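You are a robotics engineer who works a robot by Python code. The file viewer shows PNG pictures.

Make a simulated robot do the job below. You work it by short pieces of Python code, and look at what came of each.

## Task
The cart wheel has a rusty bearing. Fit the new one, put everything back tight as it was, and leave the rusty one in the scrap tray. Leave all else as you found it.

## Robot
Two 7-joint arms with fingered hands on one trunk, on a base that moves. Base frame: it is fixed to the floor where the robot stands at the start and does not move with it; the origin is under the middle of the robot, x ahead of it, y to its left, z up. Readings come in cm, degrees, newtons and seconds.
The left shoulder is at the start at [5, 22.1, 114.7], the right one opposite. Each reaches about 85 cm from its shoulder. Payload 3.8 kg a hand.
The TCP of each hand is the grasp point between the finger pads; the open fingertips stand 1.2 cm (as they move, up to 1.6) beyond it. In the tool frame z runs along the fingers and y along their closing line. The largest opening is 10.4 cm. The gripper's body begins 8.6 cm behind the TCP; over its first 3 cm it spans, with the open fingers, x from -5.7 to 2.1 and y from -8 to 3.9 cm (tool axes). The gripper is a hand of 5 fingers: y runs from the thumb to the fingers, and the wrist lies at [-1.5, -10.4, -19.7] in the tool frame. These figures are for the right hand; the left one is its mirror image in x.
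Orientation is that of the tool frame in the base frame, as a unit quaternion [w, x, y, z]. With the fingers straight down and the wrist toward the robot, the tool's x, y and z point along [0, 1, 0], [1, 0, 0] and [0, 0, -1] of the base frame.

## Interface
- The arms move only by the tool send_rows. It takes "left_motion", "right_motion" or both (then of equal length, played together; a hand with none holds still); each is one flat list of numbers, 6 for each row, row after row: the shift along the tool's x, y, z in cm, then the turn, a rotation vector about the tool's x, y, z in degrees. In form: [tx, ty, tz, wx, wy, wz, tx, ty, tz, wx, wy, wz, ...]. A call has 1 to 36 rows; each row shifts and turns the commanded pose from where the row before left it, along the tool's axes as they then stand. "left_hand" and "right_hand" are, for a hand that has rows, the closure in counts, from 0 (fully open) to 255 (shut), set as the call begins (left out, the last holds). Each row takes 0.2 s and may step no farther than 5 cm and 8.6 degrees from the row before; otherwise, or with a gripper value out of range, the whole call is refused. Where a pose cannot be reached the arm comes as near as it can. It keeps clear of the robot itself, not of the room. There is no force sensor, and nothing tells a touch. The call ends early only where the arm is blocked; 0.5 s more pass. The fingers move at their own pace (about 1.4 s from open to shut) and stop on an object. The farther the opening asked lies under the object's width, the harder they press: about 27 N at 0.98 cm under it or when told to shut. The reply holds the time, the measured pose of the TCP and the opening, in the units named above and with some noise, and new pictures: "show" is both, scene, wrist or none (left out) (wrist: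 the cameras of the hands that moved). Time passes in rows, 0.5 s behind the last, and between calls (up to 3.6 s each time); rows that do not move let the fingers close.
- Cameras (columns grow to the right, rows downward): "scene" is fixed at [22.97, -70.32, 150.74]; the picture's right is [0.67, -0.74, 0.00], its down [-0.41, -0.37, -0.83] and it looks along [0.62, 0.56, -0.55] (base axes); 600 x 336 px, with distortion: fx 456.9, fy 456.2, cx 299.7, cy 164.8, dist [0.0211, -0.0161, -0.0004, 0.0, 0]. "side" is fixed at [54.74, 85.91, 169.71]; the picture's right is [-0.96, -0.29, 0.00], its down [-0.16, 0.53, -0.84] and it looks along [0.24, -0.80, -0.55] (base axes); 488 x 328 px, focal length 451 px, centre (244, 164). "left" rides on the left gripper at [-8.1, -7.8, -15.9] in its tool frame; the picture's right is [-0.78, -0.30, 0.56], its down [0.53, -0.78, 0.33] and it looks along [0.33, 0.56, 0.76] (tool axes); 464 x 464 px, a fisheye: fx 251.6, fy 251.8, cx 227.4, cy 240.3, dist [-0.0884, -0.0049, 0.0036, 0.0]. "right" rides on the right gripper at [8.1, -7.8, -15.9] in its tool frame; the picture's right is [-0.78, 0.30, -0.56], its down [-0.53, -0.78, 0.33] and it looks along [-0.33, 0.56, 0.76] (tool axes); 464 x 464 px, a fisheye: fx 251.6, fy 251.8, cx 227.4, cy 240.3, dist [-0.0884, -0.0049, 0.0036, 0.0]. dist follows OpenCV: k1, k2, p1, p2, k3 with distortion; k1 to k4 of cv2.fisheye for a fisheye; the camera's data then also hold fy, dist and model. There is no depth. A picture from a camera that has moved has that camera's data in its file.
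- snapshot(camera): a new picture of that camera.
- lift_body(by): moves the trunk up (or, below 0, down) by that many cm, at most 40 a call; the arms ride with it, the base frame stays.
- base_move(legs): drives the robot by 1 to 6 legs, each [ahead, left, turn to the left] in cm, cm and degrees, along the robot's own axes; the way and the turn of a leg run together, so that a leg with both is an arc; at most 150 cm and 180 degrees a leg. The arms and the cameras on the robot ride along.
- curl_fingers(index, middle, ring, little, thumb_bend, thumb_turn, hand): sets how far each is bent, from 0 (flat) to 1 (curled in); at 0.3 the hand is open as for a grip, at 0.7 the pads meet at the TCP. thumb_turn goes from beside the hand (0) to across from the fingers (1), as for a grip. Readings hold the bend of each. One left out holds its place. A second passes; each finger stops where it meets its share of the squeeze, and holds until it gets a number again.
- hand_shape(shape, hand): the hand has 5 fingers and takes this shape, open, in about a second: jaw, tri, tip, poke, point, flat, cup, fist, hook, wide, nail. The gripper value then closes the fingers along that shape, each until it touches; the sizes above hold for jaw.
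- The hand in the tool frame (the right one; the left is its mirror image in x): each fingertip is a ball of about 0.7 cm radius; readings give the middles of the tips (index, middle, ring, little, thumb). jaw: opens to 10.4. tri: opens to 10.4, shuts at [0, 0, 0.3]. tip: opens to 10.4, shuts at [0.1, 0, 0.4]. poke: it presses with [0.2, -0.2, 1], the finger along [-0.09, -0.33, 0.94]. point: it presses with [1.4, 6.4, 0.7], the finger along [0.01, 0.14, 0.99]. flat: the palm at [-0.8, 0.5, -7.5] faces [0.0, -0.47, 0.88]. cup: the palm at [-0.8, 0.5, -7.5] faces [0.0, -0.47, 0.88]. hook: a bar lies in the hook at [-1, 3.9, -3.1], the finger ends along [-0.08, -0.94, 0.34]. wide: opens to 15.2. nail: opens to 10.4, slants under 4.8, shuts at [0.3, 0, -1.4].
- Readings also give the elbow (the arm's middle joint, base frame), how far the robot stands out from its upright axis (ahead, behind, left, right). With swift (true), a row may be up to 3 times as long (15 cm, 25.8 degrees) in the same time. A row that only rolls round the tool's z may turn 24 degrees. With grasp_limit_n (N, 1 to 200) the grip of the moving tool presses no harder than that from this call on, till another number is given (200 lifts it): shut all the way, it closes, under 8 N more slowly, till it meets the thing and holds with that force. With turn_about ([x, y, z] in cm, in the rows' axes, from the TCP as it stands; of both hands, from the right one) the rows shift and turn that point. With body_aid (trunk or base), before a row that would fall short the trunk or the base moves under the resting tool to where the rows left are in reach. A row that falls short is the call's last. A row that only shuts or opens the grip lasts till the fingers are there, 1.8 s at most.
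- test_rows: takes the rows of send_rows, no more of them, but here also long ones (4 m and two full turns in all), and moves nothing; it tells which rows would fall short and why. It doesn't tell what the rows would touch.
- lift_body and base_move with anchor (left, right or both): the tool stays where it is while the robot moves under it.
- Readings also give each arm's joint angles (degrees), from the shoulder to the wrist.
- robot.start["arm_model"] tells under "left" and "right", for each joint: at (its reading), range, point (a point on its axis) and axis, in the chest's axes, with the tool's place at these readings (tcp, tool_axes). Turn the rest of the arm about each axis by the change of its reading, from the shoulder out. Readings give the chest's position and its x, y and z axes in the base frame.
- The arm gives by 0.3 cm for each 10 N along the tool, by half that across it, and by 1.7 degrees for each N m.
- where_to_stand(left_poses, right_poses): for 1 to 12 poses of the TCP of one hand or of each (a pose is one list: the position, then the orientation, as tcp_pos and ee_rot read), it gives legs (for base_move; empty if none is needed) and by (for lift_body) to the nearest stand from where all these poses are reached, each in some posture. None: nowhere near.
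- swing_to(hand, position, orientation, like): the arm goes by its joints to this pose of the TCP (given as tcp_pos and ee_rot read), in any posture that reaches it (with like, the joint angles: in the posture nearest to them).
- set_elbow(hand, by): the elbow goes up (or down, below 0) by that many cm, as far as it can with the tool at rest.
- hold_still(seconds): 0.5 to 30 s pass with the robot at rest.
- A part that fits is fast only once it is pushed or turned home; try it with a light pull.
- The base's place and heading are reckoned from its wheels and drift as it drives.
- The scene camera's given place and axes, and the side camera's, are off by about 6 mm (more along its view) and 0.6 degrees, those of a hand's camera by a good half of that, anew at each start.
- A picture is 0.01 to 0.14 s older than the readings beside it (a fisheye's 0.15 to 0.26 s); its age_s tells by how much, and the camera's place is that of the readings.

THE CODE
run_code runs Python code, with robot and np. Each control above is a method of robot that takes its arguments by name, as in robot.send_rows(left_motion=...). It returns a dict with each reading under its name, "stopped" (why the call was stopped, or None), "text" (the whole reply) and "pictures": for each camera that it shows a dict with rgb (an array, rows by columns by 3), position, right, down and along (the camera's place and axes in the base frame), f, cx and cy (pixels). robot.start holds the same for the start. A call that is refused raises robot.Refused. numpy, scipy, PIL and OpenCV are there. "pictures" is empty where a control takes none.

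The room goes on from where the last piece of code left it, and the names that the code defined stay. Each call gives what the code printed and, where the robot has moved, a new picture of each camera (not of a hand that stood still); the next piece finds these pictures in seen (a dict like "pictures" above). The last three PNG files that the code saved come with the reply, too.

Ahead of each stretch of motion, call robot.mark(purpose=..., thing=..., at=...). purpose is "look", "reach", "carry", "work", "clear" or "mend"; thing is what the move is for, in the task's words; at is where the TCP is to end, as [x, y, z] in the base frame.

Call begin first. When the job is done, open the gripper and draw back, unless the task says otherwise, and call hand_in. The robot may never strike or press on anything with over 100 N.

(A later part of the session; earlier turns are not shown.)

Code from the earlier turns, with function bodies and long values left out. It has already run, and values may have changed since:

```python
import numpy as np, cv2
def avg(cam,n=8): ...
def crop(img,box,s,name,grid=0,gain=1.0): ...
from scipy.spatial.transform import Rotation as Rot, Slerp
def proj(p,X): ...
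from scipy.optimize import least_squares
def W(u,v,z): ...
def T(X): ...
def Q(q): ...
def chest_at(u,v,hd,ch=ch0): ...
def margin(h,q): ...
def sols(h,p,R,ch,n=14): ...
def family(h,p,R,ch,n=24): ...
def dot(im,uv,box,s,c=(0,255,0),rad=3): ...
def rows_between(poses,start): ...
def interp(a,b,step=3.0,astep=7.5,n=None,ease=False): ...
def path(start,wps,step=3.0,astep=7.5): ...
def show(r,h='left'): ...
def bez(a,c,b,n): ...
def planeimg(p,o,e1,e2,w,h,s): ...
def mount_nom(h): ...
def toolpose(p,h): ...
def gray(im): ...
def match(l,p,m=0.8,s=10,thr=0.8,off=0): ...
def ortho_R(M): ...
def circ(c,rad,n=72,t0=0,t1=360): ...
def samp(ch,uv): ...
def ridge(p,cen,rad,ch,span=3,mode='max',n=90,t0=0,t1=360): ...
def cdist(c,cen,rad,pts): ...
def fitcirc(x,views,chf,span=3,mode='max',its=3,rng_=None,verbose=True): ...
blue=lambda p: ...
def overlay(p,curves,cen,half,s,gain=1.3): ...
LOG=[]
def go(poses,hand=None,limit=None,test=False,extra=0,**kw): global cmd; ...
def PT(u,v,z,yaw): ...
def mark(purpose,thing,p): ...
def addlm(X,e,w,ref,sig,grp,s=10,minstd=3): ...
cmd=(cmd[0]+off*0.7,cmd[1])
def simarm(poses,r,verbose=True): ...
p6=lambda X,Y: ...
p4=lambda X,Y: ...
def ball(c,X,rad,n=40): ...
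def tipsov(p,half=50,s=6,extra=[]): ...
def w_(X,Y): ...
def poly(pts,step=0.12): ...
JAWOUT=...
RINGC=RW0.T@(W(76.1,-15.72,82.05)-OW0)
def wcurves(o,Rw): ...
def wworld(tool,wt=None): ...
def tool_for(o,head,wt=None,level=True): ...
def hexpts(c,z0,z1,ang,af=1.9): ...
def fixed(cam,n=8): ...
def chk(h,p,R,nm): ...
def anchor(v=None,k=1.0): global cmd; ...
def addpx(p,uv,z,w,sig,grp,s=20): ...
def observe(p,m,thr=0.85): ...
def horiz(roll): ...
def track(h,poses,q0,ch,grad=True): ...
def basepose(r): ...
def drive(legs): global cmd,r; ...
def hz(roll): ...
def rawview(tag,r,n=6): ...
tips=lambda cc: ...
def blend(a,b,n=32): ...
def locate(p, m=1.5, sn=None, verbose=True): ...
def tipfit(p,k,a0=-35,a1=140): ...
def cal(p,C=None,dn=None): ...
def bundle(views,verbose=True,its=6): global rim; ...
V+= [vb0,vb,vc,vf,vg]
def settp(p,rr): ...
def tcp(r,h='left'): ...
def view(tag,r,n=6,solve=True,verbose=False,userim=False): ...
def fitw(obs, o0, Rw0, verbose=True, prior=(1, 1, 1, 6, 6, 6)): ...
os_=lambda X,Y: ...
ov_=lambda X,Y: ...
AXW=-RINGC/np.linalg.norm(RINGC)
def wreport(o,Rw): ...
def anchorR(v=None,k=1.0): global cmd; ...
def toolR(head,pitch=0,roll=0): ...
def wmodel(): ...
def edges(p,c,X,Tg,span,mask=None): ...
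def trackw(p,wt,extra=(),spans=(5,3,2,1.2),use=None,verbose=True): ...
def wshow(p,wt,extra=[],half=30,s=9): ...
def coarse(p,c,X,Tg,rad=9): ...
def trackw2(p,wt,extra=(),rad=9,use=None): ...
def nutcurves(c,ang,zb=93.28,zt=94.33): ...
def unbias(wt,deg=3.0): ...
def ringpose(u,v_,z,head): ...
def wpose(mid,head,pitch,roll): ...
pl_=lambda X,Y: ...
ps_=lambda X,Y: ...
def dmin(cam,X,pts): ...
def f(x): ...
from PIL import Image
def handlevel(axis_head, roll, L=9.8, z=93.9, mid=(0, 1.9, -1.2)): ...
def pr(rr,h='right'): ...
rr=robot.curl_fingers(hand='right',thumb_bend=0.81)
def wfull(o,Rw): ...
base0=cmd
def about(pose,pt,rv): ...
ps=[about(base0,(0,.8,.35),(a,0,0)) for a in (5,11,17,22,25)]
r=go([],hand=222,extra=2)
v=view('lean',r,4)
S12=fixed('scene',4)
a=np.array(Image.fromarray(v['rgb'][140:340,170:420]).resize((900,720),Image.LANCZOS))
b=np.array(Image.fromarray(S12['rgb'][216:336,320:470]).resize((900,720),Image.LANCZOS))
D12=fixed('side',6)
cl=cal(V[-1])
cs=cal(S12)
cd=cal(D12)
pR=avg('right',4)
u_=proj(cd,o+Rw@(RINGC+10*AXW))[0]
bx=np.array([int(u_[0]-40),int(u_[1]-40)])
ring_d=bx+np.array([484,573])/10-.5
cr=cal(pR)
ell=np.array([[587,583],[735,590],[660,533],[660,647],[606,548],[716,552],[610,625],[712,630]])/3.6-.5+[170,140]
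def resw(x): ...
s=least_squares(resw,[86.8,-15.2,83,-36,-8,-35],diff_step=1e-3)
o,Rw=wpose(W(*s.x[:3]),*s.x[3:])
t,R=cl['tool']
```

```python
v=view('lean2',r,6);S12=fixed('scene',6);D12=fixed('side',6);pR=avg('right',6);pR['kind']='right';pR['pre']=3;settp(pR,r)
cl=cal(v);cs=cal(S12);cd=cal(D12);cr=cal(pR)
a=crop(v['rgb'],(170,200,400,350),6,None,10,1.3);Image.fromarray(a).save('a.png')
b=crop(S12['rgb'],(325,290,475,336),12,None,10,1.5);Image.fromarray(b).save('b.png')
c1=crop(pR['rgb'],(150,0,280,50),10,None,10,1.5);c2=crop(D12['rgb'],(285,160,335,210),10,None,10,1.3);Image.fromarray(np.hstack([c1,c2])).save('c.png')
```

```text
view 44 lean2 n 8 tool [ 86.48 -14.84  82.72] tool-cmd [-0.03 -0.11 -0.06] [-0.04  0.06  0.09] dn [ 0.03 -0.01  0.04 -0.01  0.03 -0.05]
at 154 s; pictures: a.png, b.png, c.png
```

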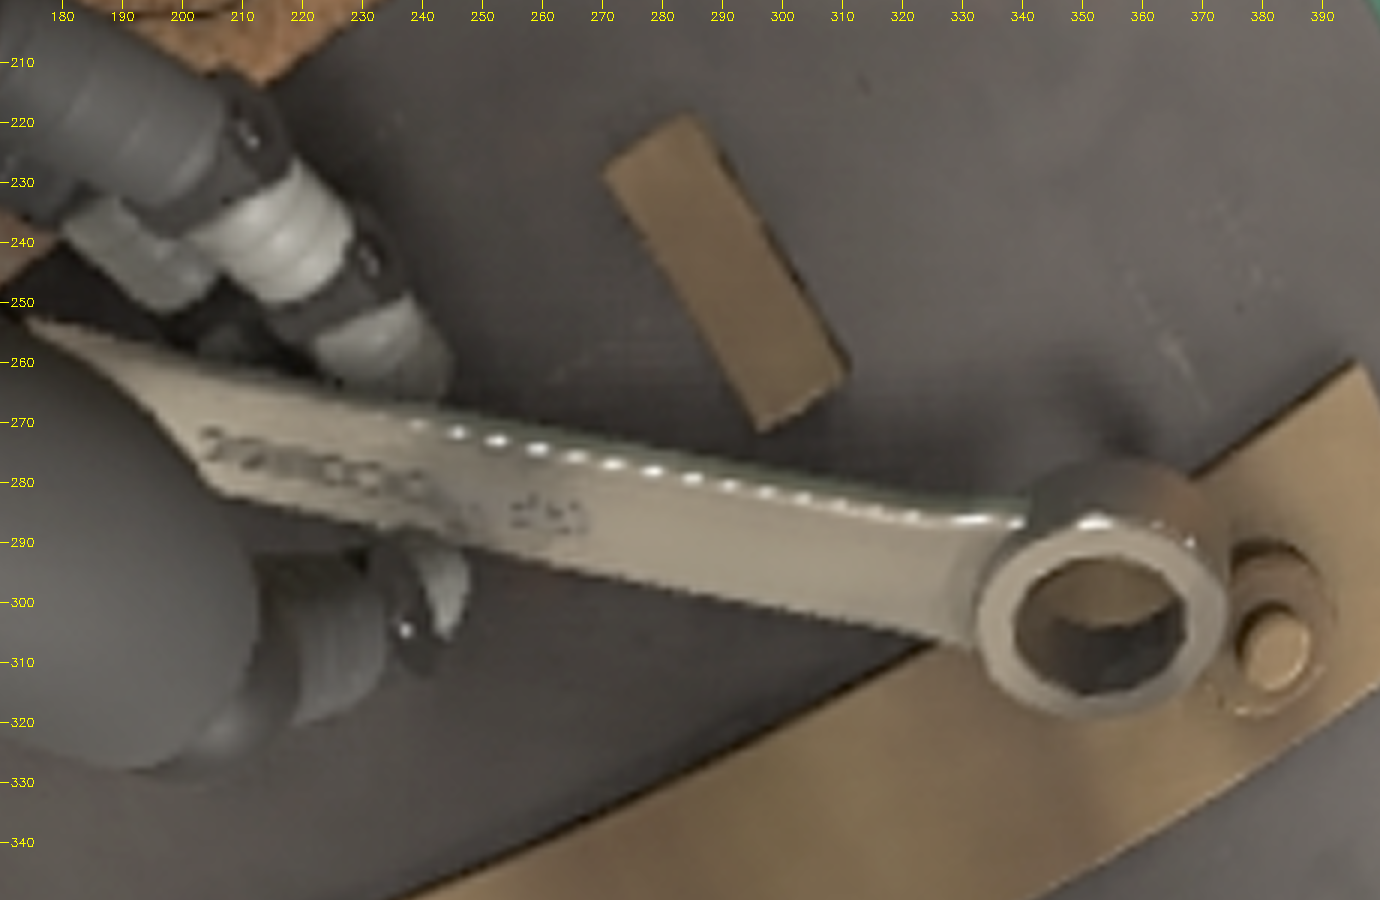

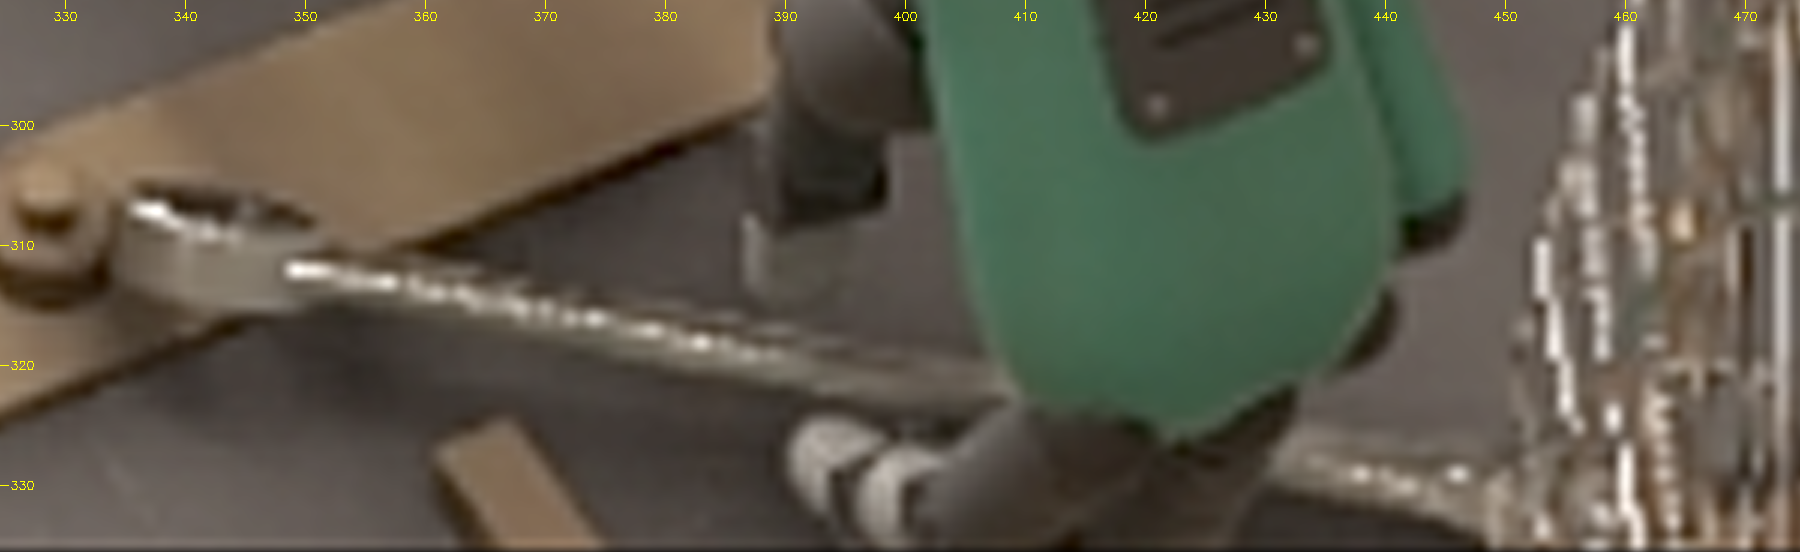

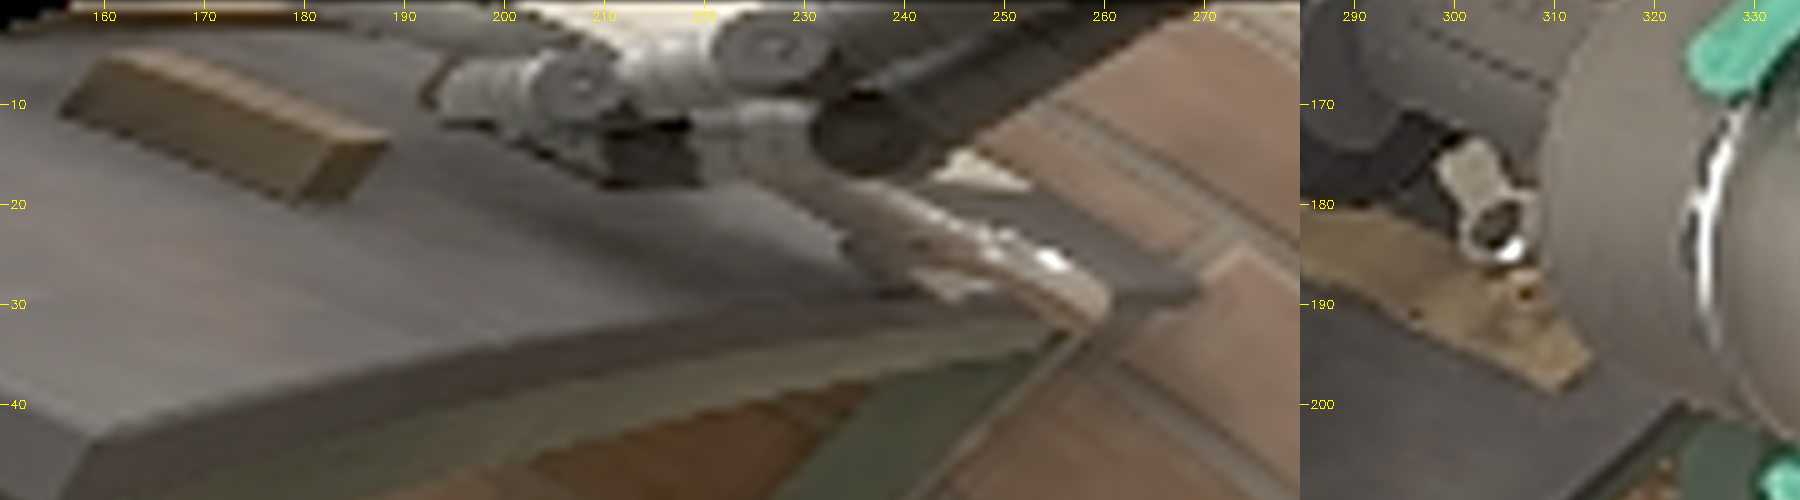

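```python
tt=np.linspace(0,2*np.pi,240)
def cdist2(a,q):
    d=np.linalg.norm(a-q,axis=1);i=min(max(d.argmin(),1),len(a)-2);t=a[i+1]-a[i-1];t/=np.linalg.norm(t);w=a[i]-q;return t[0]*w[1]-t[1]*w[0]
def ringc(o,Rw,dz,rr):return o+(RINGC+[0,0,dz]+rr*np.c_[np.cos(tt),np.sin(tt),0*tt])@Rw.T
SL=np.cross([0,0,1],AXW)
def shank(o,Rw,c,k):
    X=o+np.array([RINGC+l*AXW+[0,0,-.4] for l in np.linspace(0,22,120)])@Rw.T
    if k==0:return X
    d=(X-c['position'])@Rw;n=np.c_[-d[:,2],d@SL];n/=np.linalg.norm(n,axis=1)[:,None]   # normal of the sight plane in (side,up)
    a,b=0.92,0.25;h=np.sqrt((a*n[:,0])**2+(b*n[:,1])**2);s_=a*a*n[:,0]/h;z_=b*b*n[:,1]/h;sg=k*np.sign(s_[60])
    return X+sg*(s_[:,None]*SL+z_[:,None]*[0,0,1])@Rw.T
def resw(x):
    o,Rw=wpose(W(*x[:3]),*x[3:6]);e=[]
    a=proj(cl,ringc(o,Rw,.15,1.53));e+=[cdist2(a,q) for q in [(332.5,302),(374,301),(352,319),(338,314),(368,313.5)]]
    a=proj(cl,ringc(o,Rw,.15,1.05));e+=[cdist2(a,q) for q in [(338.7,303),(367.3,304),(354,292.3),(353,315)]]
    a=proj(cl,ringc(o,Rw,-.95,1.53));e+=[cdist2(a,q) for q in [(357,276),(346,279),(369,280)]]
    a=proj(cl,shank(o,Rw,cl,-1));e+=[cdist2(a,q) for q in [(180,253),(220,263),(260,270.5),(300,277)]]
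    a=proj(cl,shank(o,Rw,cl,1));e+=[cdist2(a,q) for q in [(210,282.5),(250,291.5),(290,300)]]
    e+=list(2*(proj(cs,o+Rw@(RINGC+[0,0,-.4]))[0]-[342.7,309.8]));e+=list(1*(proj(cs,o+Rw@(RINGC+[0,0,.15]))[0]-[343,306.7]))
    a=proj(cs,shank(o,Rw,cs,0));e+=[2*cdist2(a,q) for q in [(370,315.7),(400,321.5),(440,328.5)]]
    e+=list(2*(proj(cd,o+Rw@(RINGC+[0,0,.15]))[0]-[304.2,182.2]))
    a=proj(cd,shank(o,Rw,cd,0));e+=[1.5*cdist2(a,(301.5,176))]
    a=proj(cr,shank(o,Rw,cr,0));e+=[cdist2(a+x[6:8],q) for q in [(231,19),(203,3.5)]]
    e+=list(proj(cr,o+Rw@np.array([1.45,-1.05,-.4]))[0]+x[6:8]-[259.8,30.3]);e+=list(x[6:8]-[.5,2])
    return np.array(e)
s=least_squares(resw,[86.9,-15.2,83,-38,-5,-35,0,0],x_scale=[.1,.1,.1,1,1,1,1,1],loss='soft_l1');print(s.x.round(2),s.fun.round(1))
o,Rw=wpose(W(*s.x[:3]),*s.x[3:6]);wreport(o,Rw);t,R=cl['tool'];print('mid in tool',(R.T@(W(*s.x[:3])-t)).round(2),'axis',(R.T@Rw@AXW).round(2),'n',(R.T@Rw[:,2]).round(2))
print('jaw low',[T(o+Rw@(p_+[0,0,-.8])).round(1).tolist() for p_ in JAWOUT[:6]])
def inw(X):
    d=Rw.T@(X-o)-RINGC-[0,0,-.4];return np.array([d@AXW,d@SL,d[2]]).round(2)
for nm,i in [('index',0),('middle',1),('thumb',4)]:print(nm,inw(t+R@np.array(r['left_fingertips'][i])),T(t+R@np.array(r['left_fingertips'][i])).round(2))
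Image.fromarray(np.hstack([overlay(V[-1],wfull(o,Rw),o+Rw@(RINGC+5*AXW),100,4),overlay(S12,wfull(o,Rw),o+Rw@(RINGC+10*AXW),80,5)])).save('a.png')
Image.fromarray(np.hstack([overlay(pR,wfull(o,Rw),o+Rw@(RINGC+16*AXW),40,10),overlay(D12,wfull(o,Rw),o+Rw@(RINGC+10*AXW),40,10)])).save('b.png')
```

```text
[ 86.89 -15.5   82.42 -41.19   0.72 -15.66  -1.2    2.1 ] [-1.7 -0.6  0.8  0.3 -0.8 -1.7 -0.4  2.5 -0.4 -0.5  0.2 -1.9 -2.2 -0.5
 -0.7 -1.4  0.2  0.2  0.8 -1.1 -0.3 -0.6  0.4 -0.4  0.6  3.4  3.  -2.3
  1.8 -1.8  3.9  1.4 -0.2 -1.7  0.1]
seat [ 94.35 -21.88  82.93] ring [79.21 -8.64 82.68] heading -41.2 pitch 0.7 roll(left up) -15.7 slot -27.9
mid in tool [ 0.42  0.72 -0.  ] axis [ 0.76  0.58 -0.28] n [ 0.17 -0.6  -0.78]
jaw low [[96.1, -21.9, 81.8], [96.1, -21.5, 81.7], [95.7, -20.7, 81.6], [94.9, -20.1, 81.6], [94.1, -19.9, 81.7], [93.1, -20.1, 81.9]]
index [ 9.6  -0.88 -0.86] [ 85.66 -15.86  81.82]
middle [11.13 -0.12 -0.9 ] [ 87.29 -16.33  81.6 ]
thumb [8.62 1.05 1.01] [ 86.47 -13.42  83.08]
at 154 s; pictures: a.png, b.png
```

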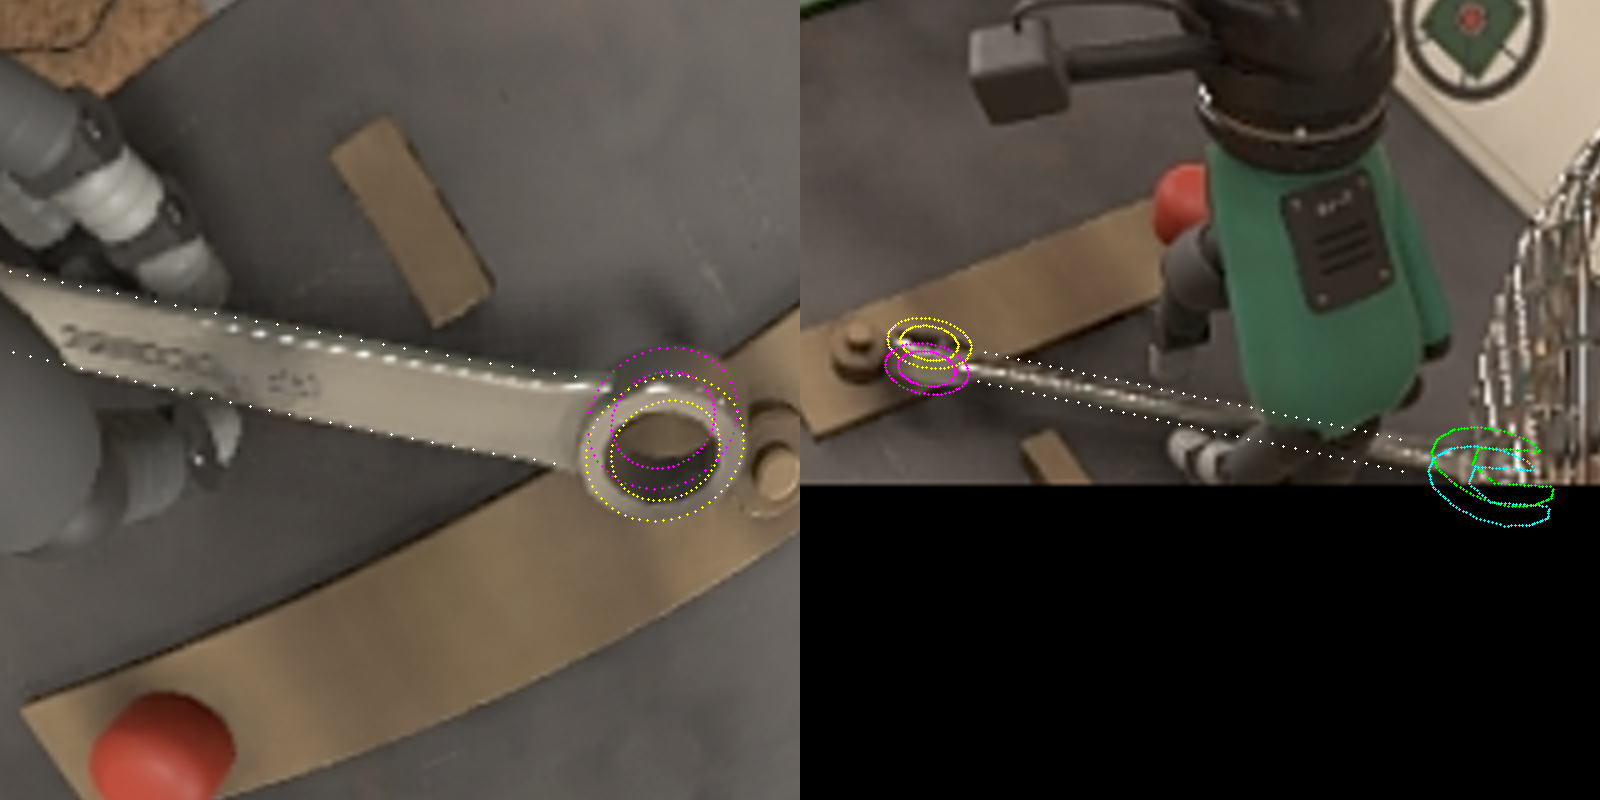

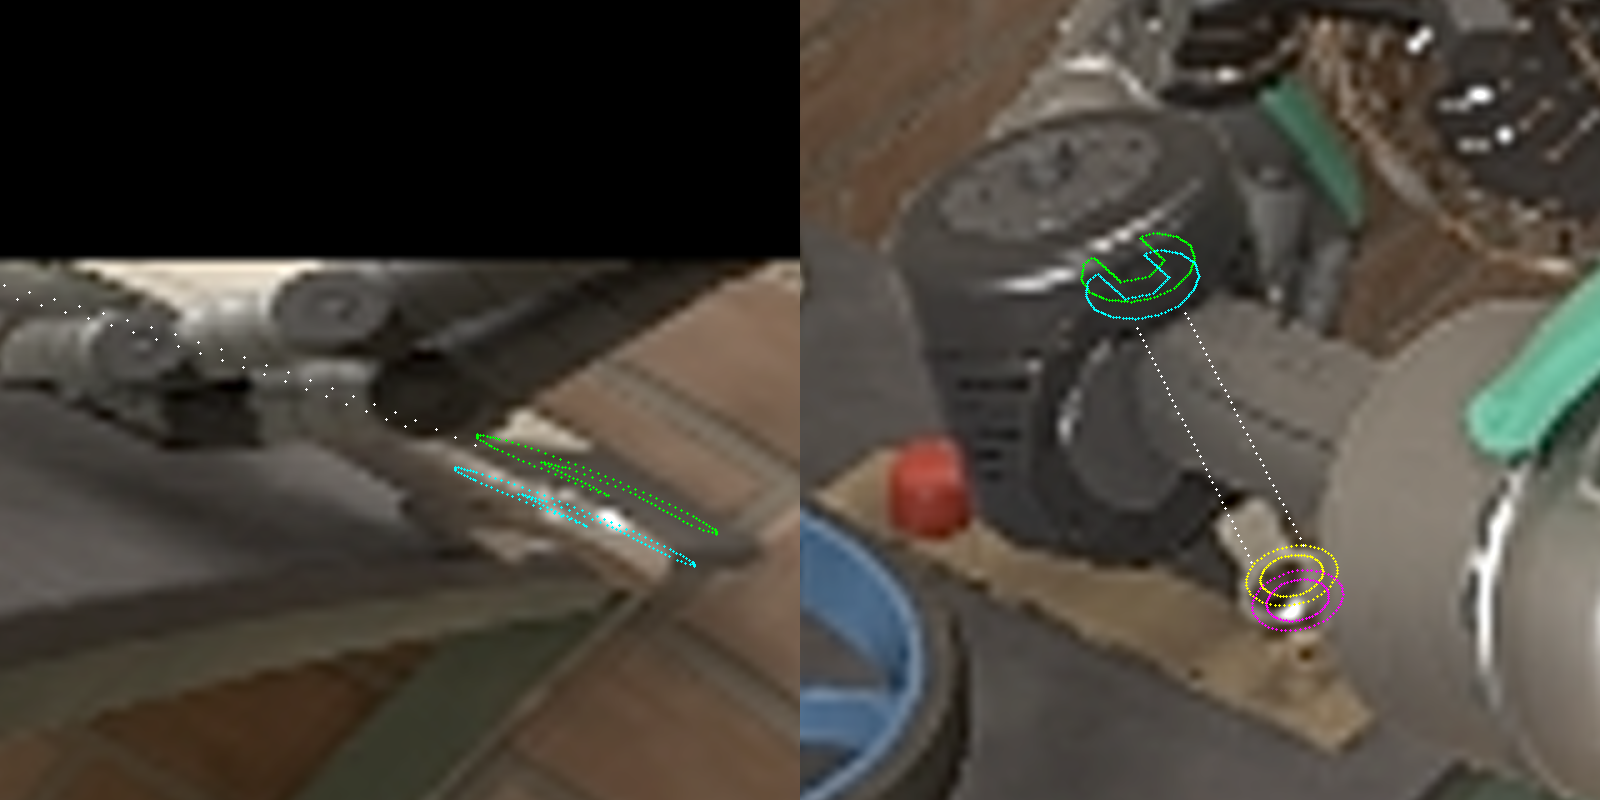

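```python
def cdist2(a,q):
    q=np.array(q,float);A=a[:-1];B=a[1:];d=B-A;t=np.clip(((q-A)*d).sum(1)/((d*d).sum(1)+1e-12),0,1);P_=A+t[:,None]*d;ds=np.linalg.norm(P_-q,axis=1);i=ds.argmin();w=P_[i]-q
    return ds[i]*np.sign(d[i,0]*w[1]-d[i,1]*w[0])
def resw(x,parts=False):
    o,Rw=wpose(W(*x[:3]),*x[3:6]);E={}
    a=proj(cl,ringc(o,Rw,.15,1.53));E['lo']=[cdist2(a,q) for q in [(332.5,302),(374,301),(352,319),(338,314),(368,313.5)]]
    a=proj(cl,ringc(o,Rw,.15,1.05));E['li']=[cdist2(a,q) for q in [(338.7,303),(367.3,304),(354,292.3),(353,315)]]
    a=proj(cl,ringc(o,Rw,-.95,1.53));E['lb']=[cdist2(a,q) for q in [(357,276),(346,279),(369,280)]]
    a=proj(cl,shank(o,Rw,cl,-1));E['ls1']=[cdist2(a,q) for q in [(180,253),(220,263),(260,270.5),(300,277)]]
    a=proj(cl,shank(o,Rw,cl,1));E['ls2']=[cdist2(a,q) for q in [(210,282.5),(250,291.5),(290,300)]]
    E['sr']=list(2*(proj(cs,o+Rw@(RINGC+[0,0,-.4]))[0]-[342.7,309.8]))+list(1*(proj(cs,o+Rw@(RINGC+[0,0,.15]))[0]-[343,306.7]))
    a=proj(cs,shank(o,Rw,cs,0));E['ss']=[2*cdist2(a,q) for q in [(370,315.7),(400,321.5),(440,328.5)]]
    E['d']=list(1*(proj(cd,o+Rw@(RINGC+[0,0,.15]))[0]-[304.2,182.2]))
    a=proj(cr,shank(o,Rw,cr,0));E['r']=[cdist2(a+x[6:8],q) for q in [(231,19),(203,3.5)]]+list(proj(cr,o+Rw@np.array([1.45,-1.05,-.4]))[0]+x[6:8]-[259.8,30.3])+list(2*(x[6:8]-[.5,1]))
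    if parts:return {k:np.round(e,1).tolist() for k,e in E.items()}
    return np.concatenate(list(E.values()))
best=[]
for ro in(-25,-35,-45):
  for pi in(-8,0):
    s=least_squares(resw,[86.9,-15.2,82.6,-38,pi,ro,0,0],x_scale=[.1,.1,.1,1,1,1,1,1],loss='soft_l1');best.append((s.cost,s.x));print(round(s.cost,1),s.x.round(2))
x=min(best,key=lambda a:a[0])[1];print(resw(x,True))
```

```text
19.3 [ 86.93 -15.52  82.37 -40.75  -0.65 -15.2    0.25   1.07]
19.3 [ 86.93 -15.52  82.37 -40.75  -0.65 -15.2    0.25   1.07]
19.3 [ 86.93 -15.52  82.37 -40.75  -0.65 -15.2    0.25   1.07]
19.3 [ 86.93 -15.52  82.37 -40.75  -0.65 -15.2    0.25   1.07]
19.3 [ 86.93 -15.52  82.37 -40.75  -0.65 -15.2    0.25   1.07]
19.3 [ 86.93 -15.52  82.37 -40.75  -0.65 -15.2    0.25   1.07]
{'lo': [-1.3, -0.4, 0.9, 0.3, -0.6], 'li': [-1.5, -0.3, 3.1, -0.5], 'lb': [0.0, 0.7, -1.4], 'ls1': [-2.3, -0.5, -0.6, -1.1], 'ls2': [0.2, 0.2, 0.8], 'sr': [-0.8, -1.1, -0.4, 0.0], 'ss': [-0.7, 0.8, 4.4], 'd': [1.7, -1.7], 'r': [-2.5, 2.7, 1.5, -0.3, -0.5, 0.1]}
at 154 s; pictures: none, as the robot has not moved
```

```python
sn=robot.snapshot(camera='scene');print({k:v_ for k,v_ in sn.items() if k!='pictures'})
t,R=cl['tool']
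def balls(c,tips,tool,rad=(.7,.7,.7,.7,.75)):
    out=[]
    for q,rr_ in zip(tips,rad):
        X=tool[0]+tool[1]@np.array(q);d=X-c['position'];d/=np.linalg.norm(d);a=np.cross(d,[0,0,1.]);a/=np.linalg.norm(a);b=np.cross(d,a);th=np.linspace(0,2*np.pi,30)
        out.append(X+rr_*(np.cos(th)[:,None]*a+np.sin(th)[:,None]*b))
    return out
tp=r['left_fingertips']
Image.fromarray(np.hstack([overlay(v,balls(cl,tp,(t,R)),t,45,10,1.6),overlay(S12,balls(cs,tp,(t,R)),t,30,15,1.8)])).save('a.png')
Image.fromarray(overlay(pR,balls(cr,tp,(t,R))+[np.array([W(u_,-20,80.2) for u_ in np.arange(72,125,1.)])],t+[3,-3,0],55,16,1.8)[500:1500]).save('b.png')
```

```text
{'stopped': None, 'text': 'taken', 'taken': ''}
at 154 s; pictures: a.png, b.png
```

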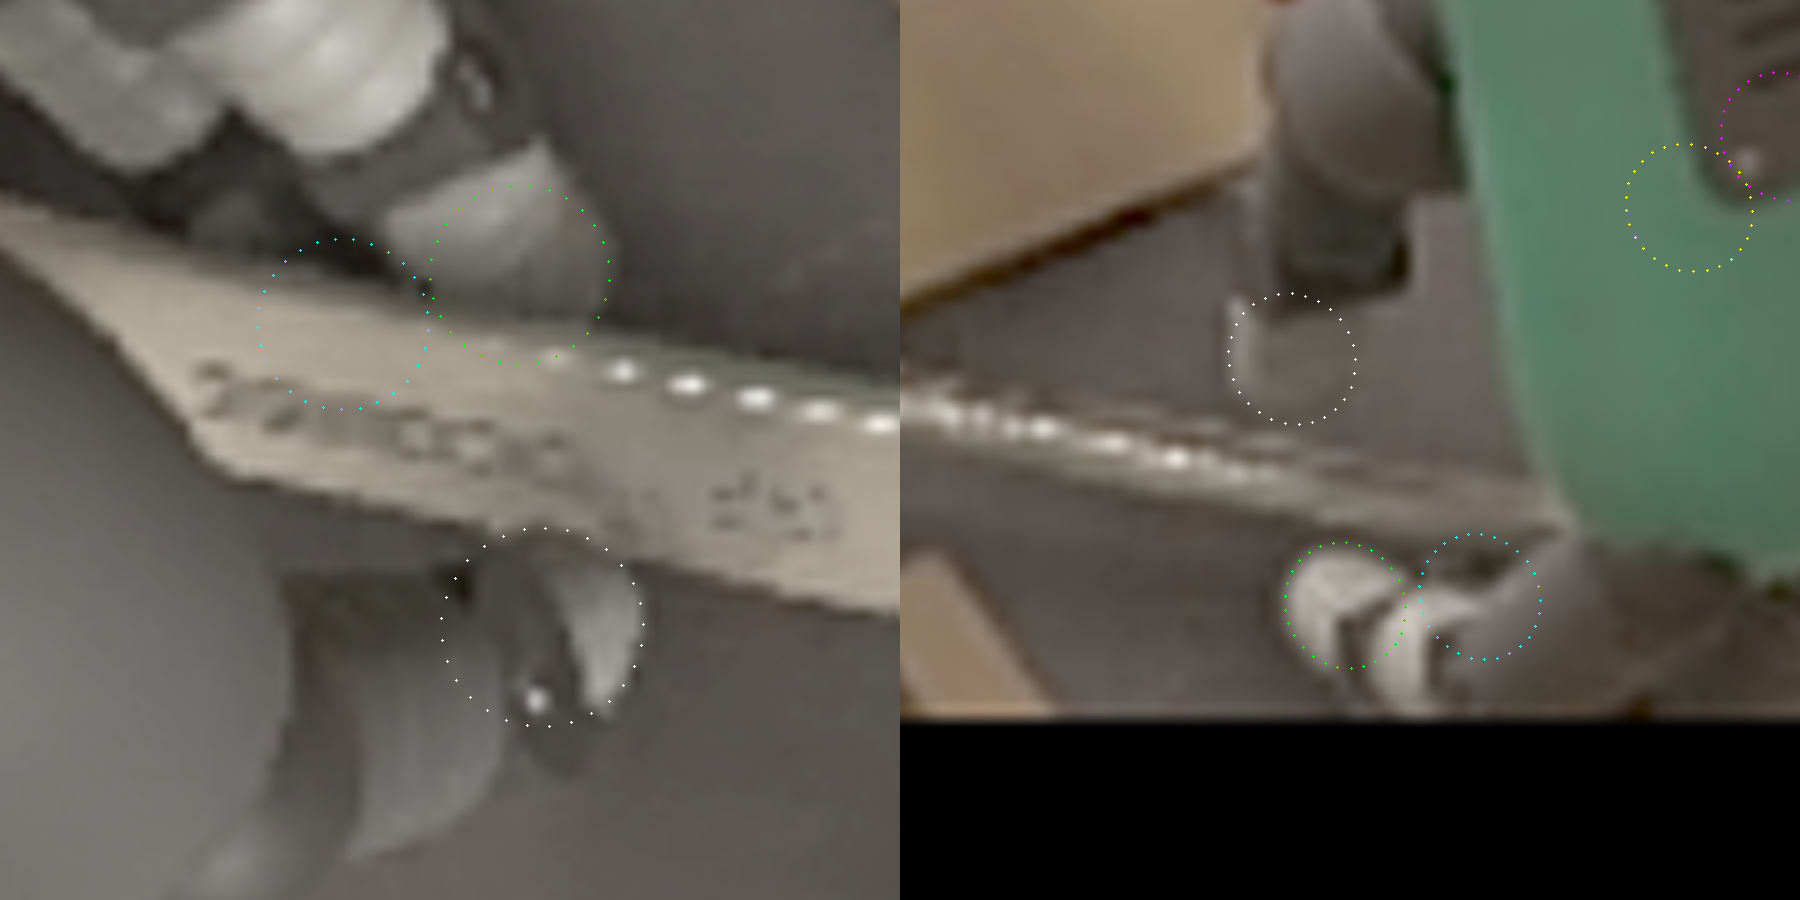

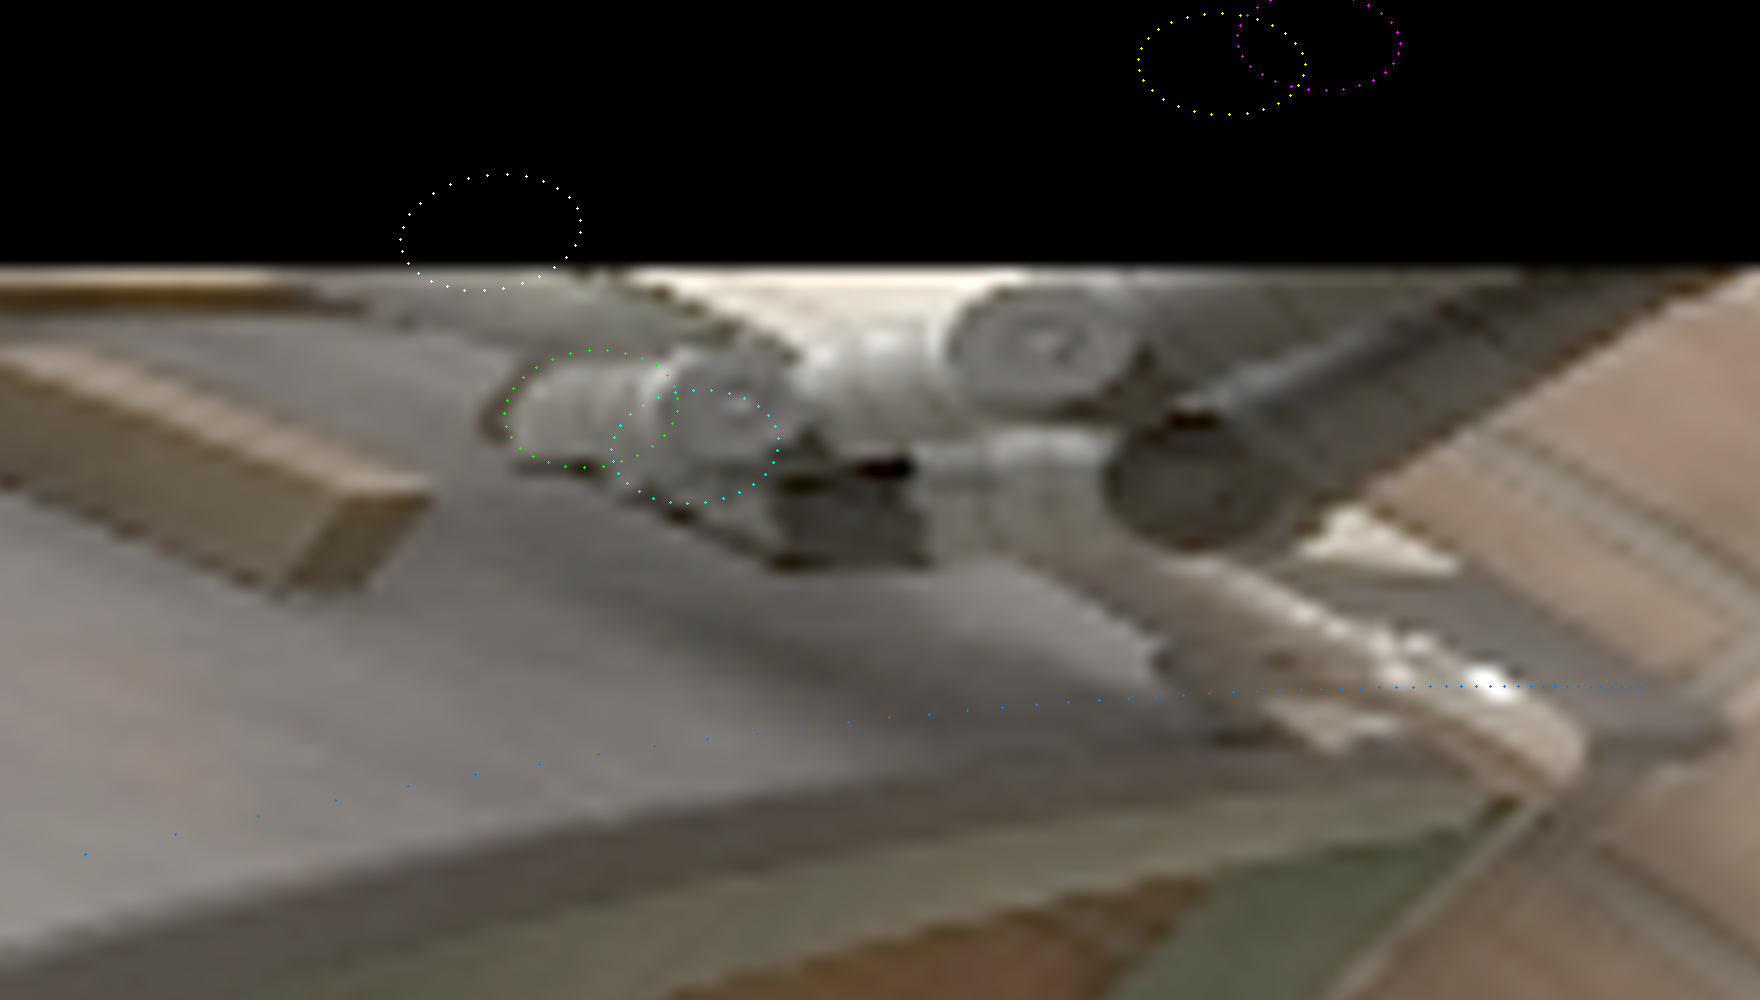

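```python
r=robot.hold_still(seconds=0.5);LOG.append((cmd,r));show(r);pr(r,'left')
v=view('lean3',r,6);S13=fixed('scene',6);D13=fixed('side',6);pR=avg('right',6);pR['kind']='right';pR['pre']=3;settp(pR,r)
cl=cal(v);cs=cal(S13);cd=cal(D13);cr=cal(pR)
a=crop(v['rgb'],(170,200,400,350),6,None,10,1.3);Image.fromarray(a).save('a.png')
b=crop(S13['rgb'],(325,290,475,336),12,None,10,1.5);Image.fromarray(b).save('b.png')
c1=crop(pR['rgb'],(150,0,280,50),10,None,10,1.5);c2=crop(D13['rgb'],(285,160,335,210),10,None,10,1.3);Image.fromarray(np.hstack([c1,c2])).save('c.png')
```

```text
t 155.0 stopped None | tcp(uvz) [ 86.55 -14.84  82.72] yaw -90.7 z [ 0.008  0.422 -0.907] | w 1.42 | q [81.0, -15.3, -83.1, 52.0, 74.8, -77.5, -24.7] elbow [ 72.  15. 107.]
155.0 tri 1.42 [0.65, 0.64, 0.95, 0.96, 0.64, 1.0] [[-0.81, 1.31, 0.38], [0.79, 1.5, 0.41], [2.51, -0.7, -5.51], [3.6, -0.74, -6.22], [0.01, -1.55, 0.3]]
view 45 lean3 n 8 tool [ 86.46 -14.88  82.74] tool-cmd [-0.05 -0.14 -0.04] [-0.03  0.1   0.1 ] dn [ 0.01 -0.03  0.05  0.01  0.05 -0.04]
at 155 s; pictures: scene, side, a.png, b.png, c.png
```

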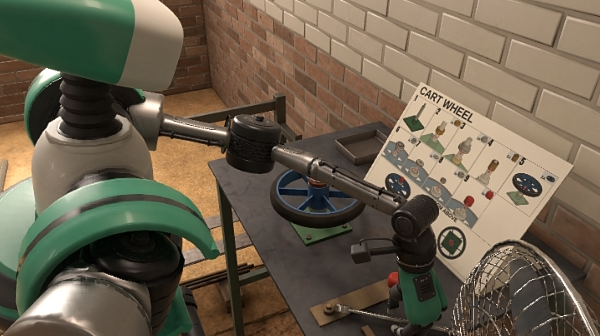

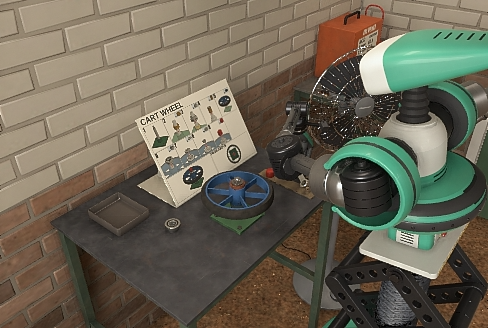

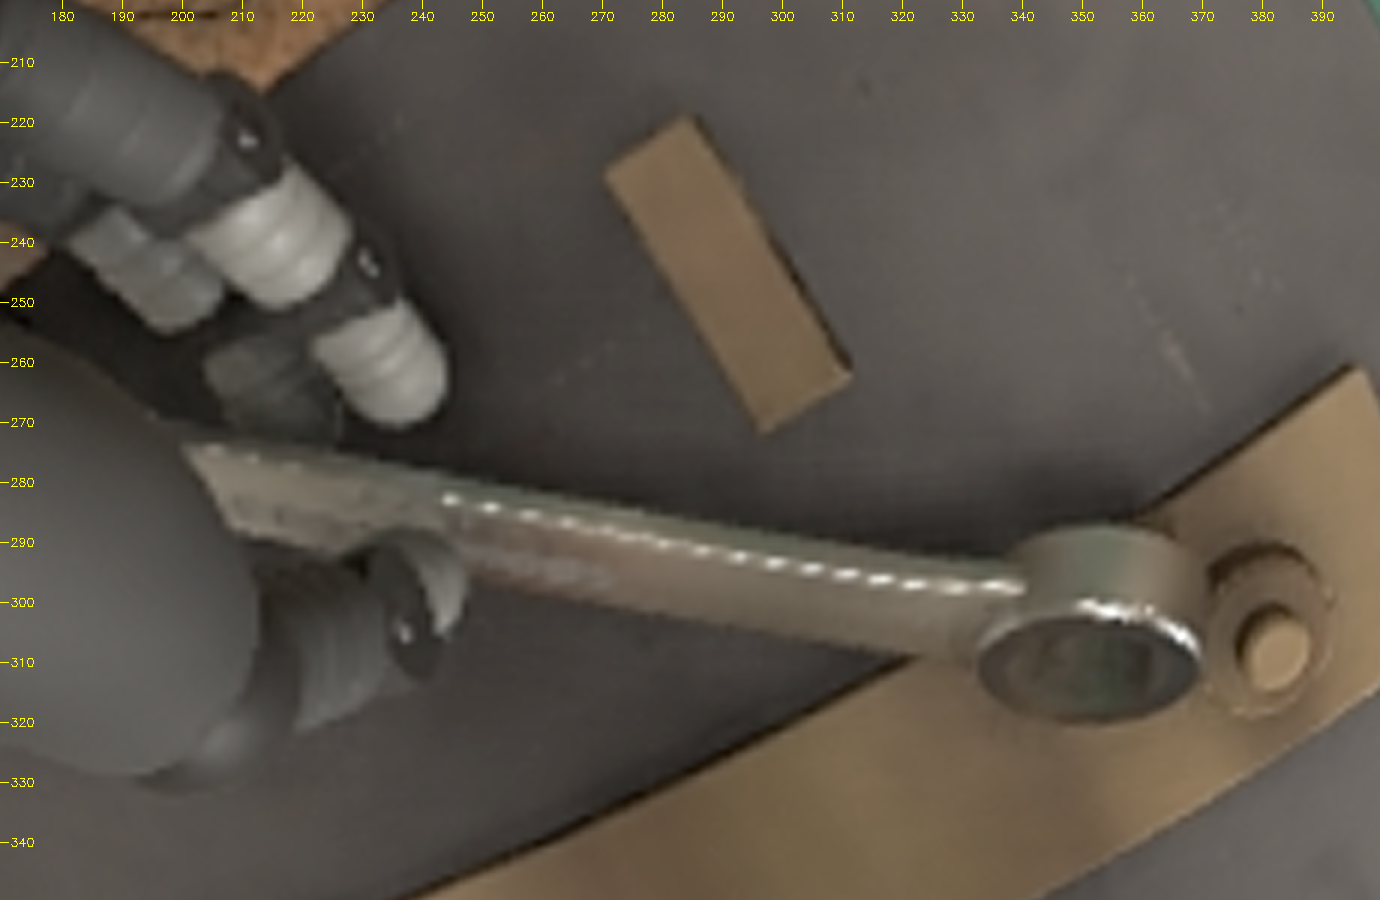

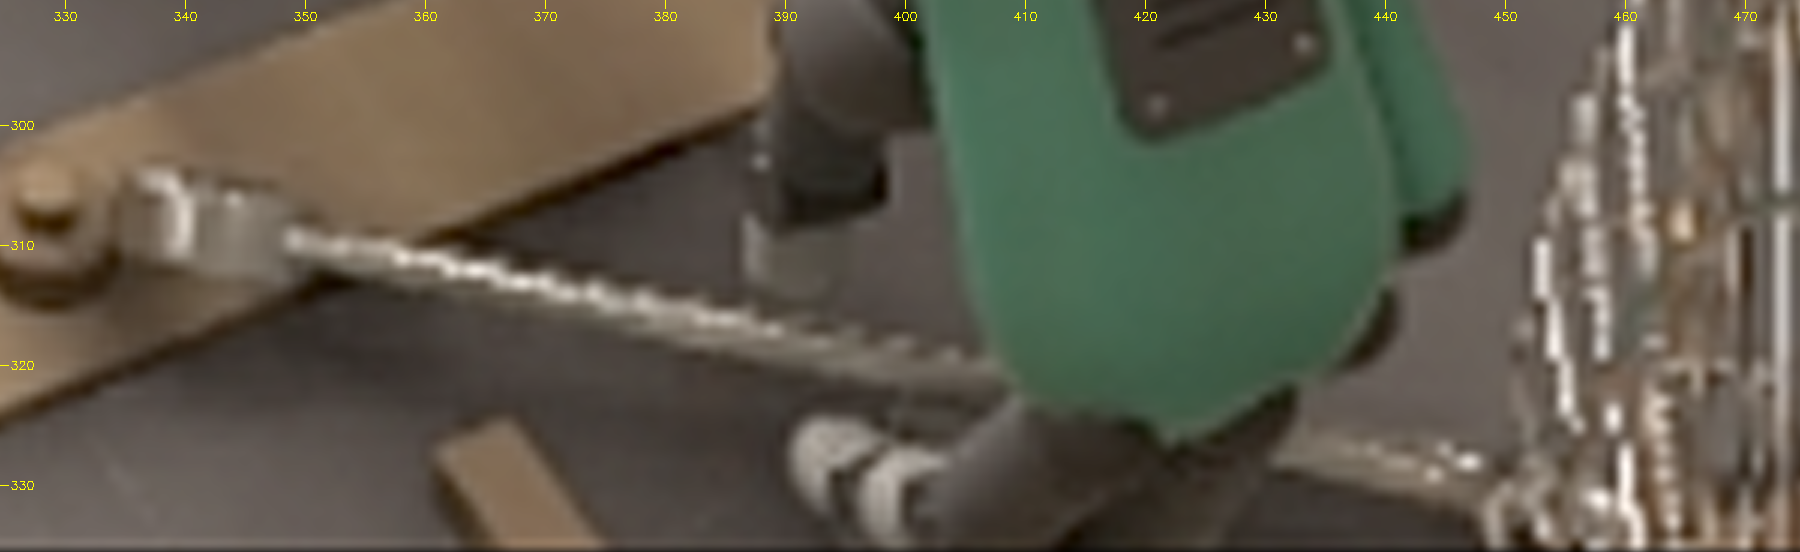

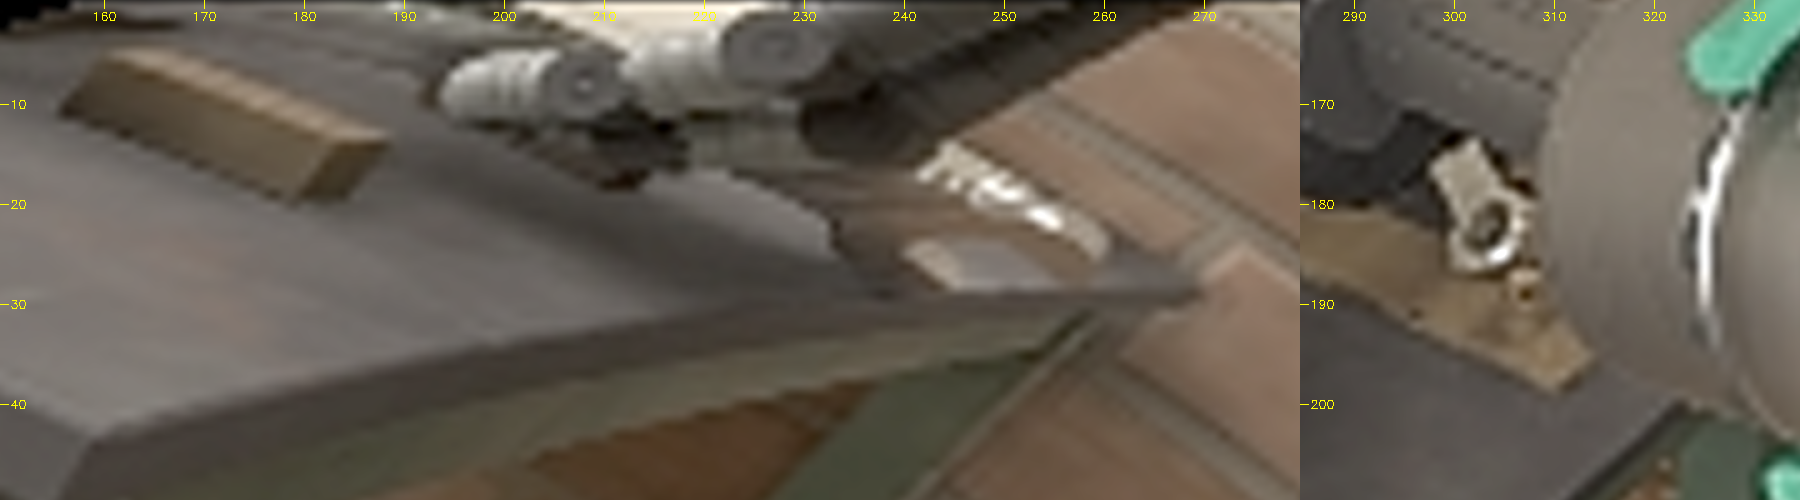

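```python
def lows(o,Rw):
    h=np.array([T(o+Rw@(p_+[0,0,dz])) for p_ in poly(JAWOUT) for dz in(0,-.8)]);g=np.array([T(X) for X in np.vstack([ringc(o,Rw,-.95,1.5),ringc(o,Rw,.15,1.5)])])
    return h[h[:,2].argmin()],g[g[:,2].argmin()]
def resw(x,parts=False):
    o,Rw=wpose(W(*x[:3]),*x[3:6]);E={}
    a=proj(cl,ringc(o,Rw,.15,1.53));E['lo']=[cdist2(a,q) for q in [(332.5,311),(370,310.5),(351,320),(352,301)]]
    a=proj(cl,ringc(o,Rw,-.95,1.53));E['lb']=[cdist2(a,q) for q in [(353,287),(343,289),(363,288.8)]]
    a=proj(cl,shank(o,Rw,cl,-1));E['ls1']=[cdist2(a,q) for q in [(210,271.5),(250,279.5),(290,287.3)]]
    a=proj(cl,shank(o,Rw,cl,1));E['ls2']=[cdist2(a,q) for q in [(215,289),(255,298.5),(290,305)]]
    E['sr']=list(2*(proj(cs,o+Rw@(RINGC+[0,0,-.4]))[0]-[341.3,308.6]))
    a=proj(cs,shank(o,Rw,cs,0));E['ss']=[2*cdist2(a,q) for q in [(365,312.5),(385,317),(400,320.7),(440,328.3)]]
    E['d']=list(1*(proj(cd,o+Rw@(RINGC+[0,0,.15]))[0]-[303.3,182.4]))
    E['r']=list(proj(cr,o+Rw@np.array([1.45,-1.0,-.4]))[0]+x[6:8]-[259.5,25.5])+list(proj(cr,o+Rw@np.array([1.55,1.0,-.4]))[0]+x[6:8]-[246,28.5])+list(2*(x[6:8]-[.3,.3]))
    if parts:return {k:np.round(e,1).tolist() for k,e in E.items()}
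    return np.concatenate(list(E.values()))
s=least_squares(resw,[86.9,-15.2,82.0,-41,0,-50,0,0],x_scale=[.1,.1,.1,1,1,1,1,1],loss='soft_l1');print(s.x.round(2),resw(s.x,True))
o,Rw=wpose(W(*s.x[:3]),*s.x[3:6]);wreport(o,Rw);t,R=cl['tool'];print('mid in tool',(R.T@(W(*s.x[:3])-t)).round(2),'axis',(R.T@Rw@AXW).round(2),'n',(R.T@Rw[:,2]).round(2));print(lows(o,Rw))
for nm,i in [('index',0),('middle',1),('thumb',4)]:print(nm,inw(t+R@np.array(r['left_fingertips'][i])),T(t+R@np.array(r['left_fingertips'][i])).round(2))
Image.fromarray(np.hstack([overlay(V[-1],wfull(o,Rw),o+Rw@(RINGC+5*AXW),100,4),overlay(S13,wfull(o,Rw),o+Rw@(RINGC+10*AXW),80,5)])).save('a.png')
Image.fromarray(np.hstack([overlay(pR,wfull(o,Rw),o+Rw@(RINGC+16*AXW),40,10),overlay(D13,wfull(o,Rw),o+Rw@(RINGC+10*AXW),40,10)])).save('b.png')
```

```text
[ 87.3  -14.9   81.97 -40.66   0.57 -38.26   0.27   0.33] {'lo': [-0.1, 0.5, 2.2, 1.7], 'lb': [-0.1, -0.3, 0.1], 'ls1': [-1.0, -1.1, -0.6], 'ls2': [0.9, 1.7, 1.5], 'sr': [1.7, -0.3], 'ss': [1.1, 0.3, -1.0, 0.1], 'd': [-0.0, 0.3], 'r': [-1.2, 1.2, 1.9, -1.9, -0.1, 0.1]}
seat [ 94.91 -21.1   82.38] ring [79.64 -8.   82.18] heading -40.6 pitch 0.5 roll(left up) -38.3 slot -29.8
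mid in tool [0.83 0.33 0.7 ] axis [ 0.77  0.58 -0.28] n [ 0.39 -0.77 -0.51]
(array([ 95.80131134, -20.37627561,  80.467617  ]), array([80.02352078, -7.55169996, 80.50908017]))
index [ 9.69 -1.37 -1.23] [ 85.64 -15.89  81.84]
middle [11.02 -0.59 -0.77] [ 87.24 -16.08  81.74]
thumb [ 8.69 -0.21  1.32] [ 86.49 -13.35  83.12]
at 155 s; pictures: a.png, b.png
```

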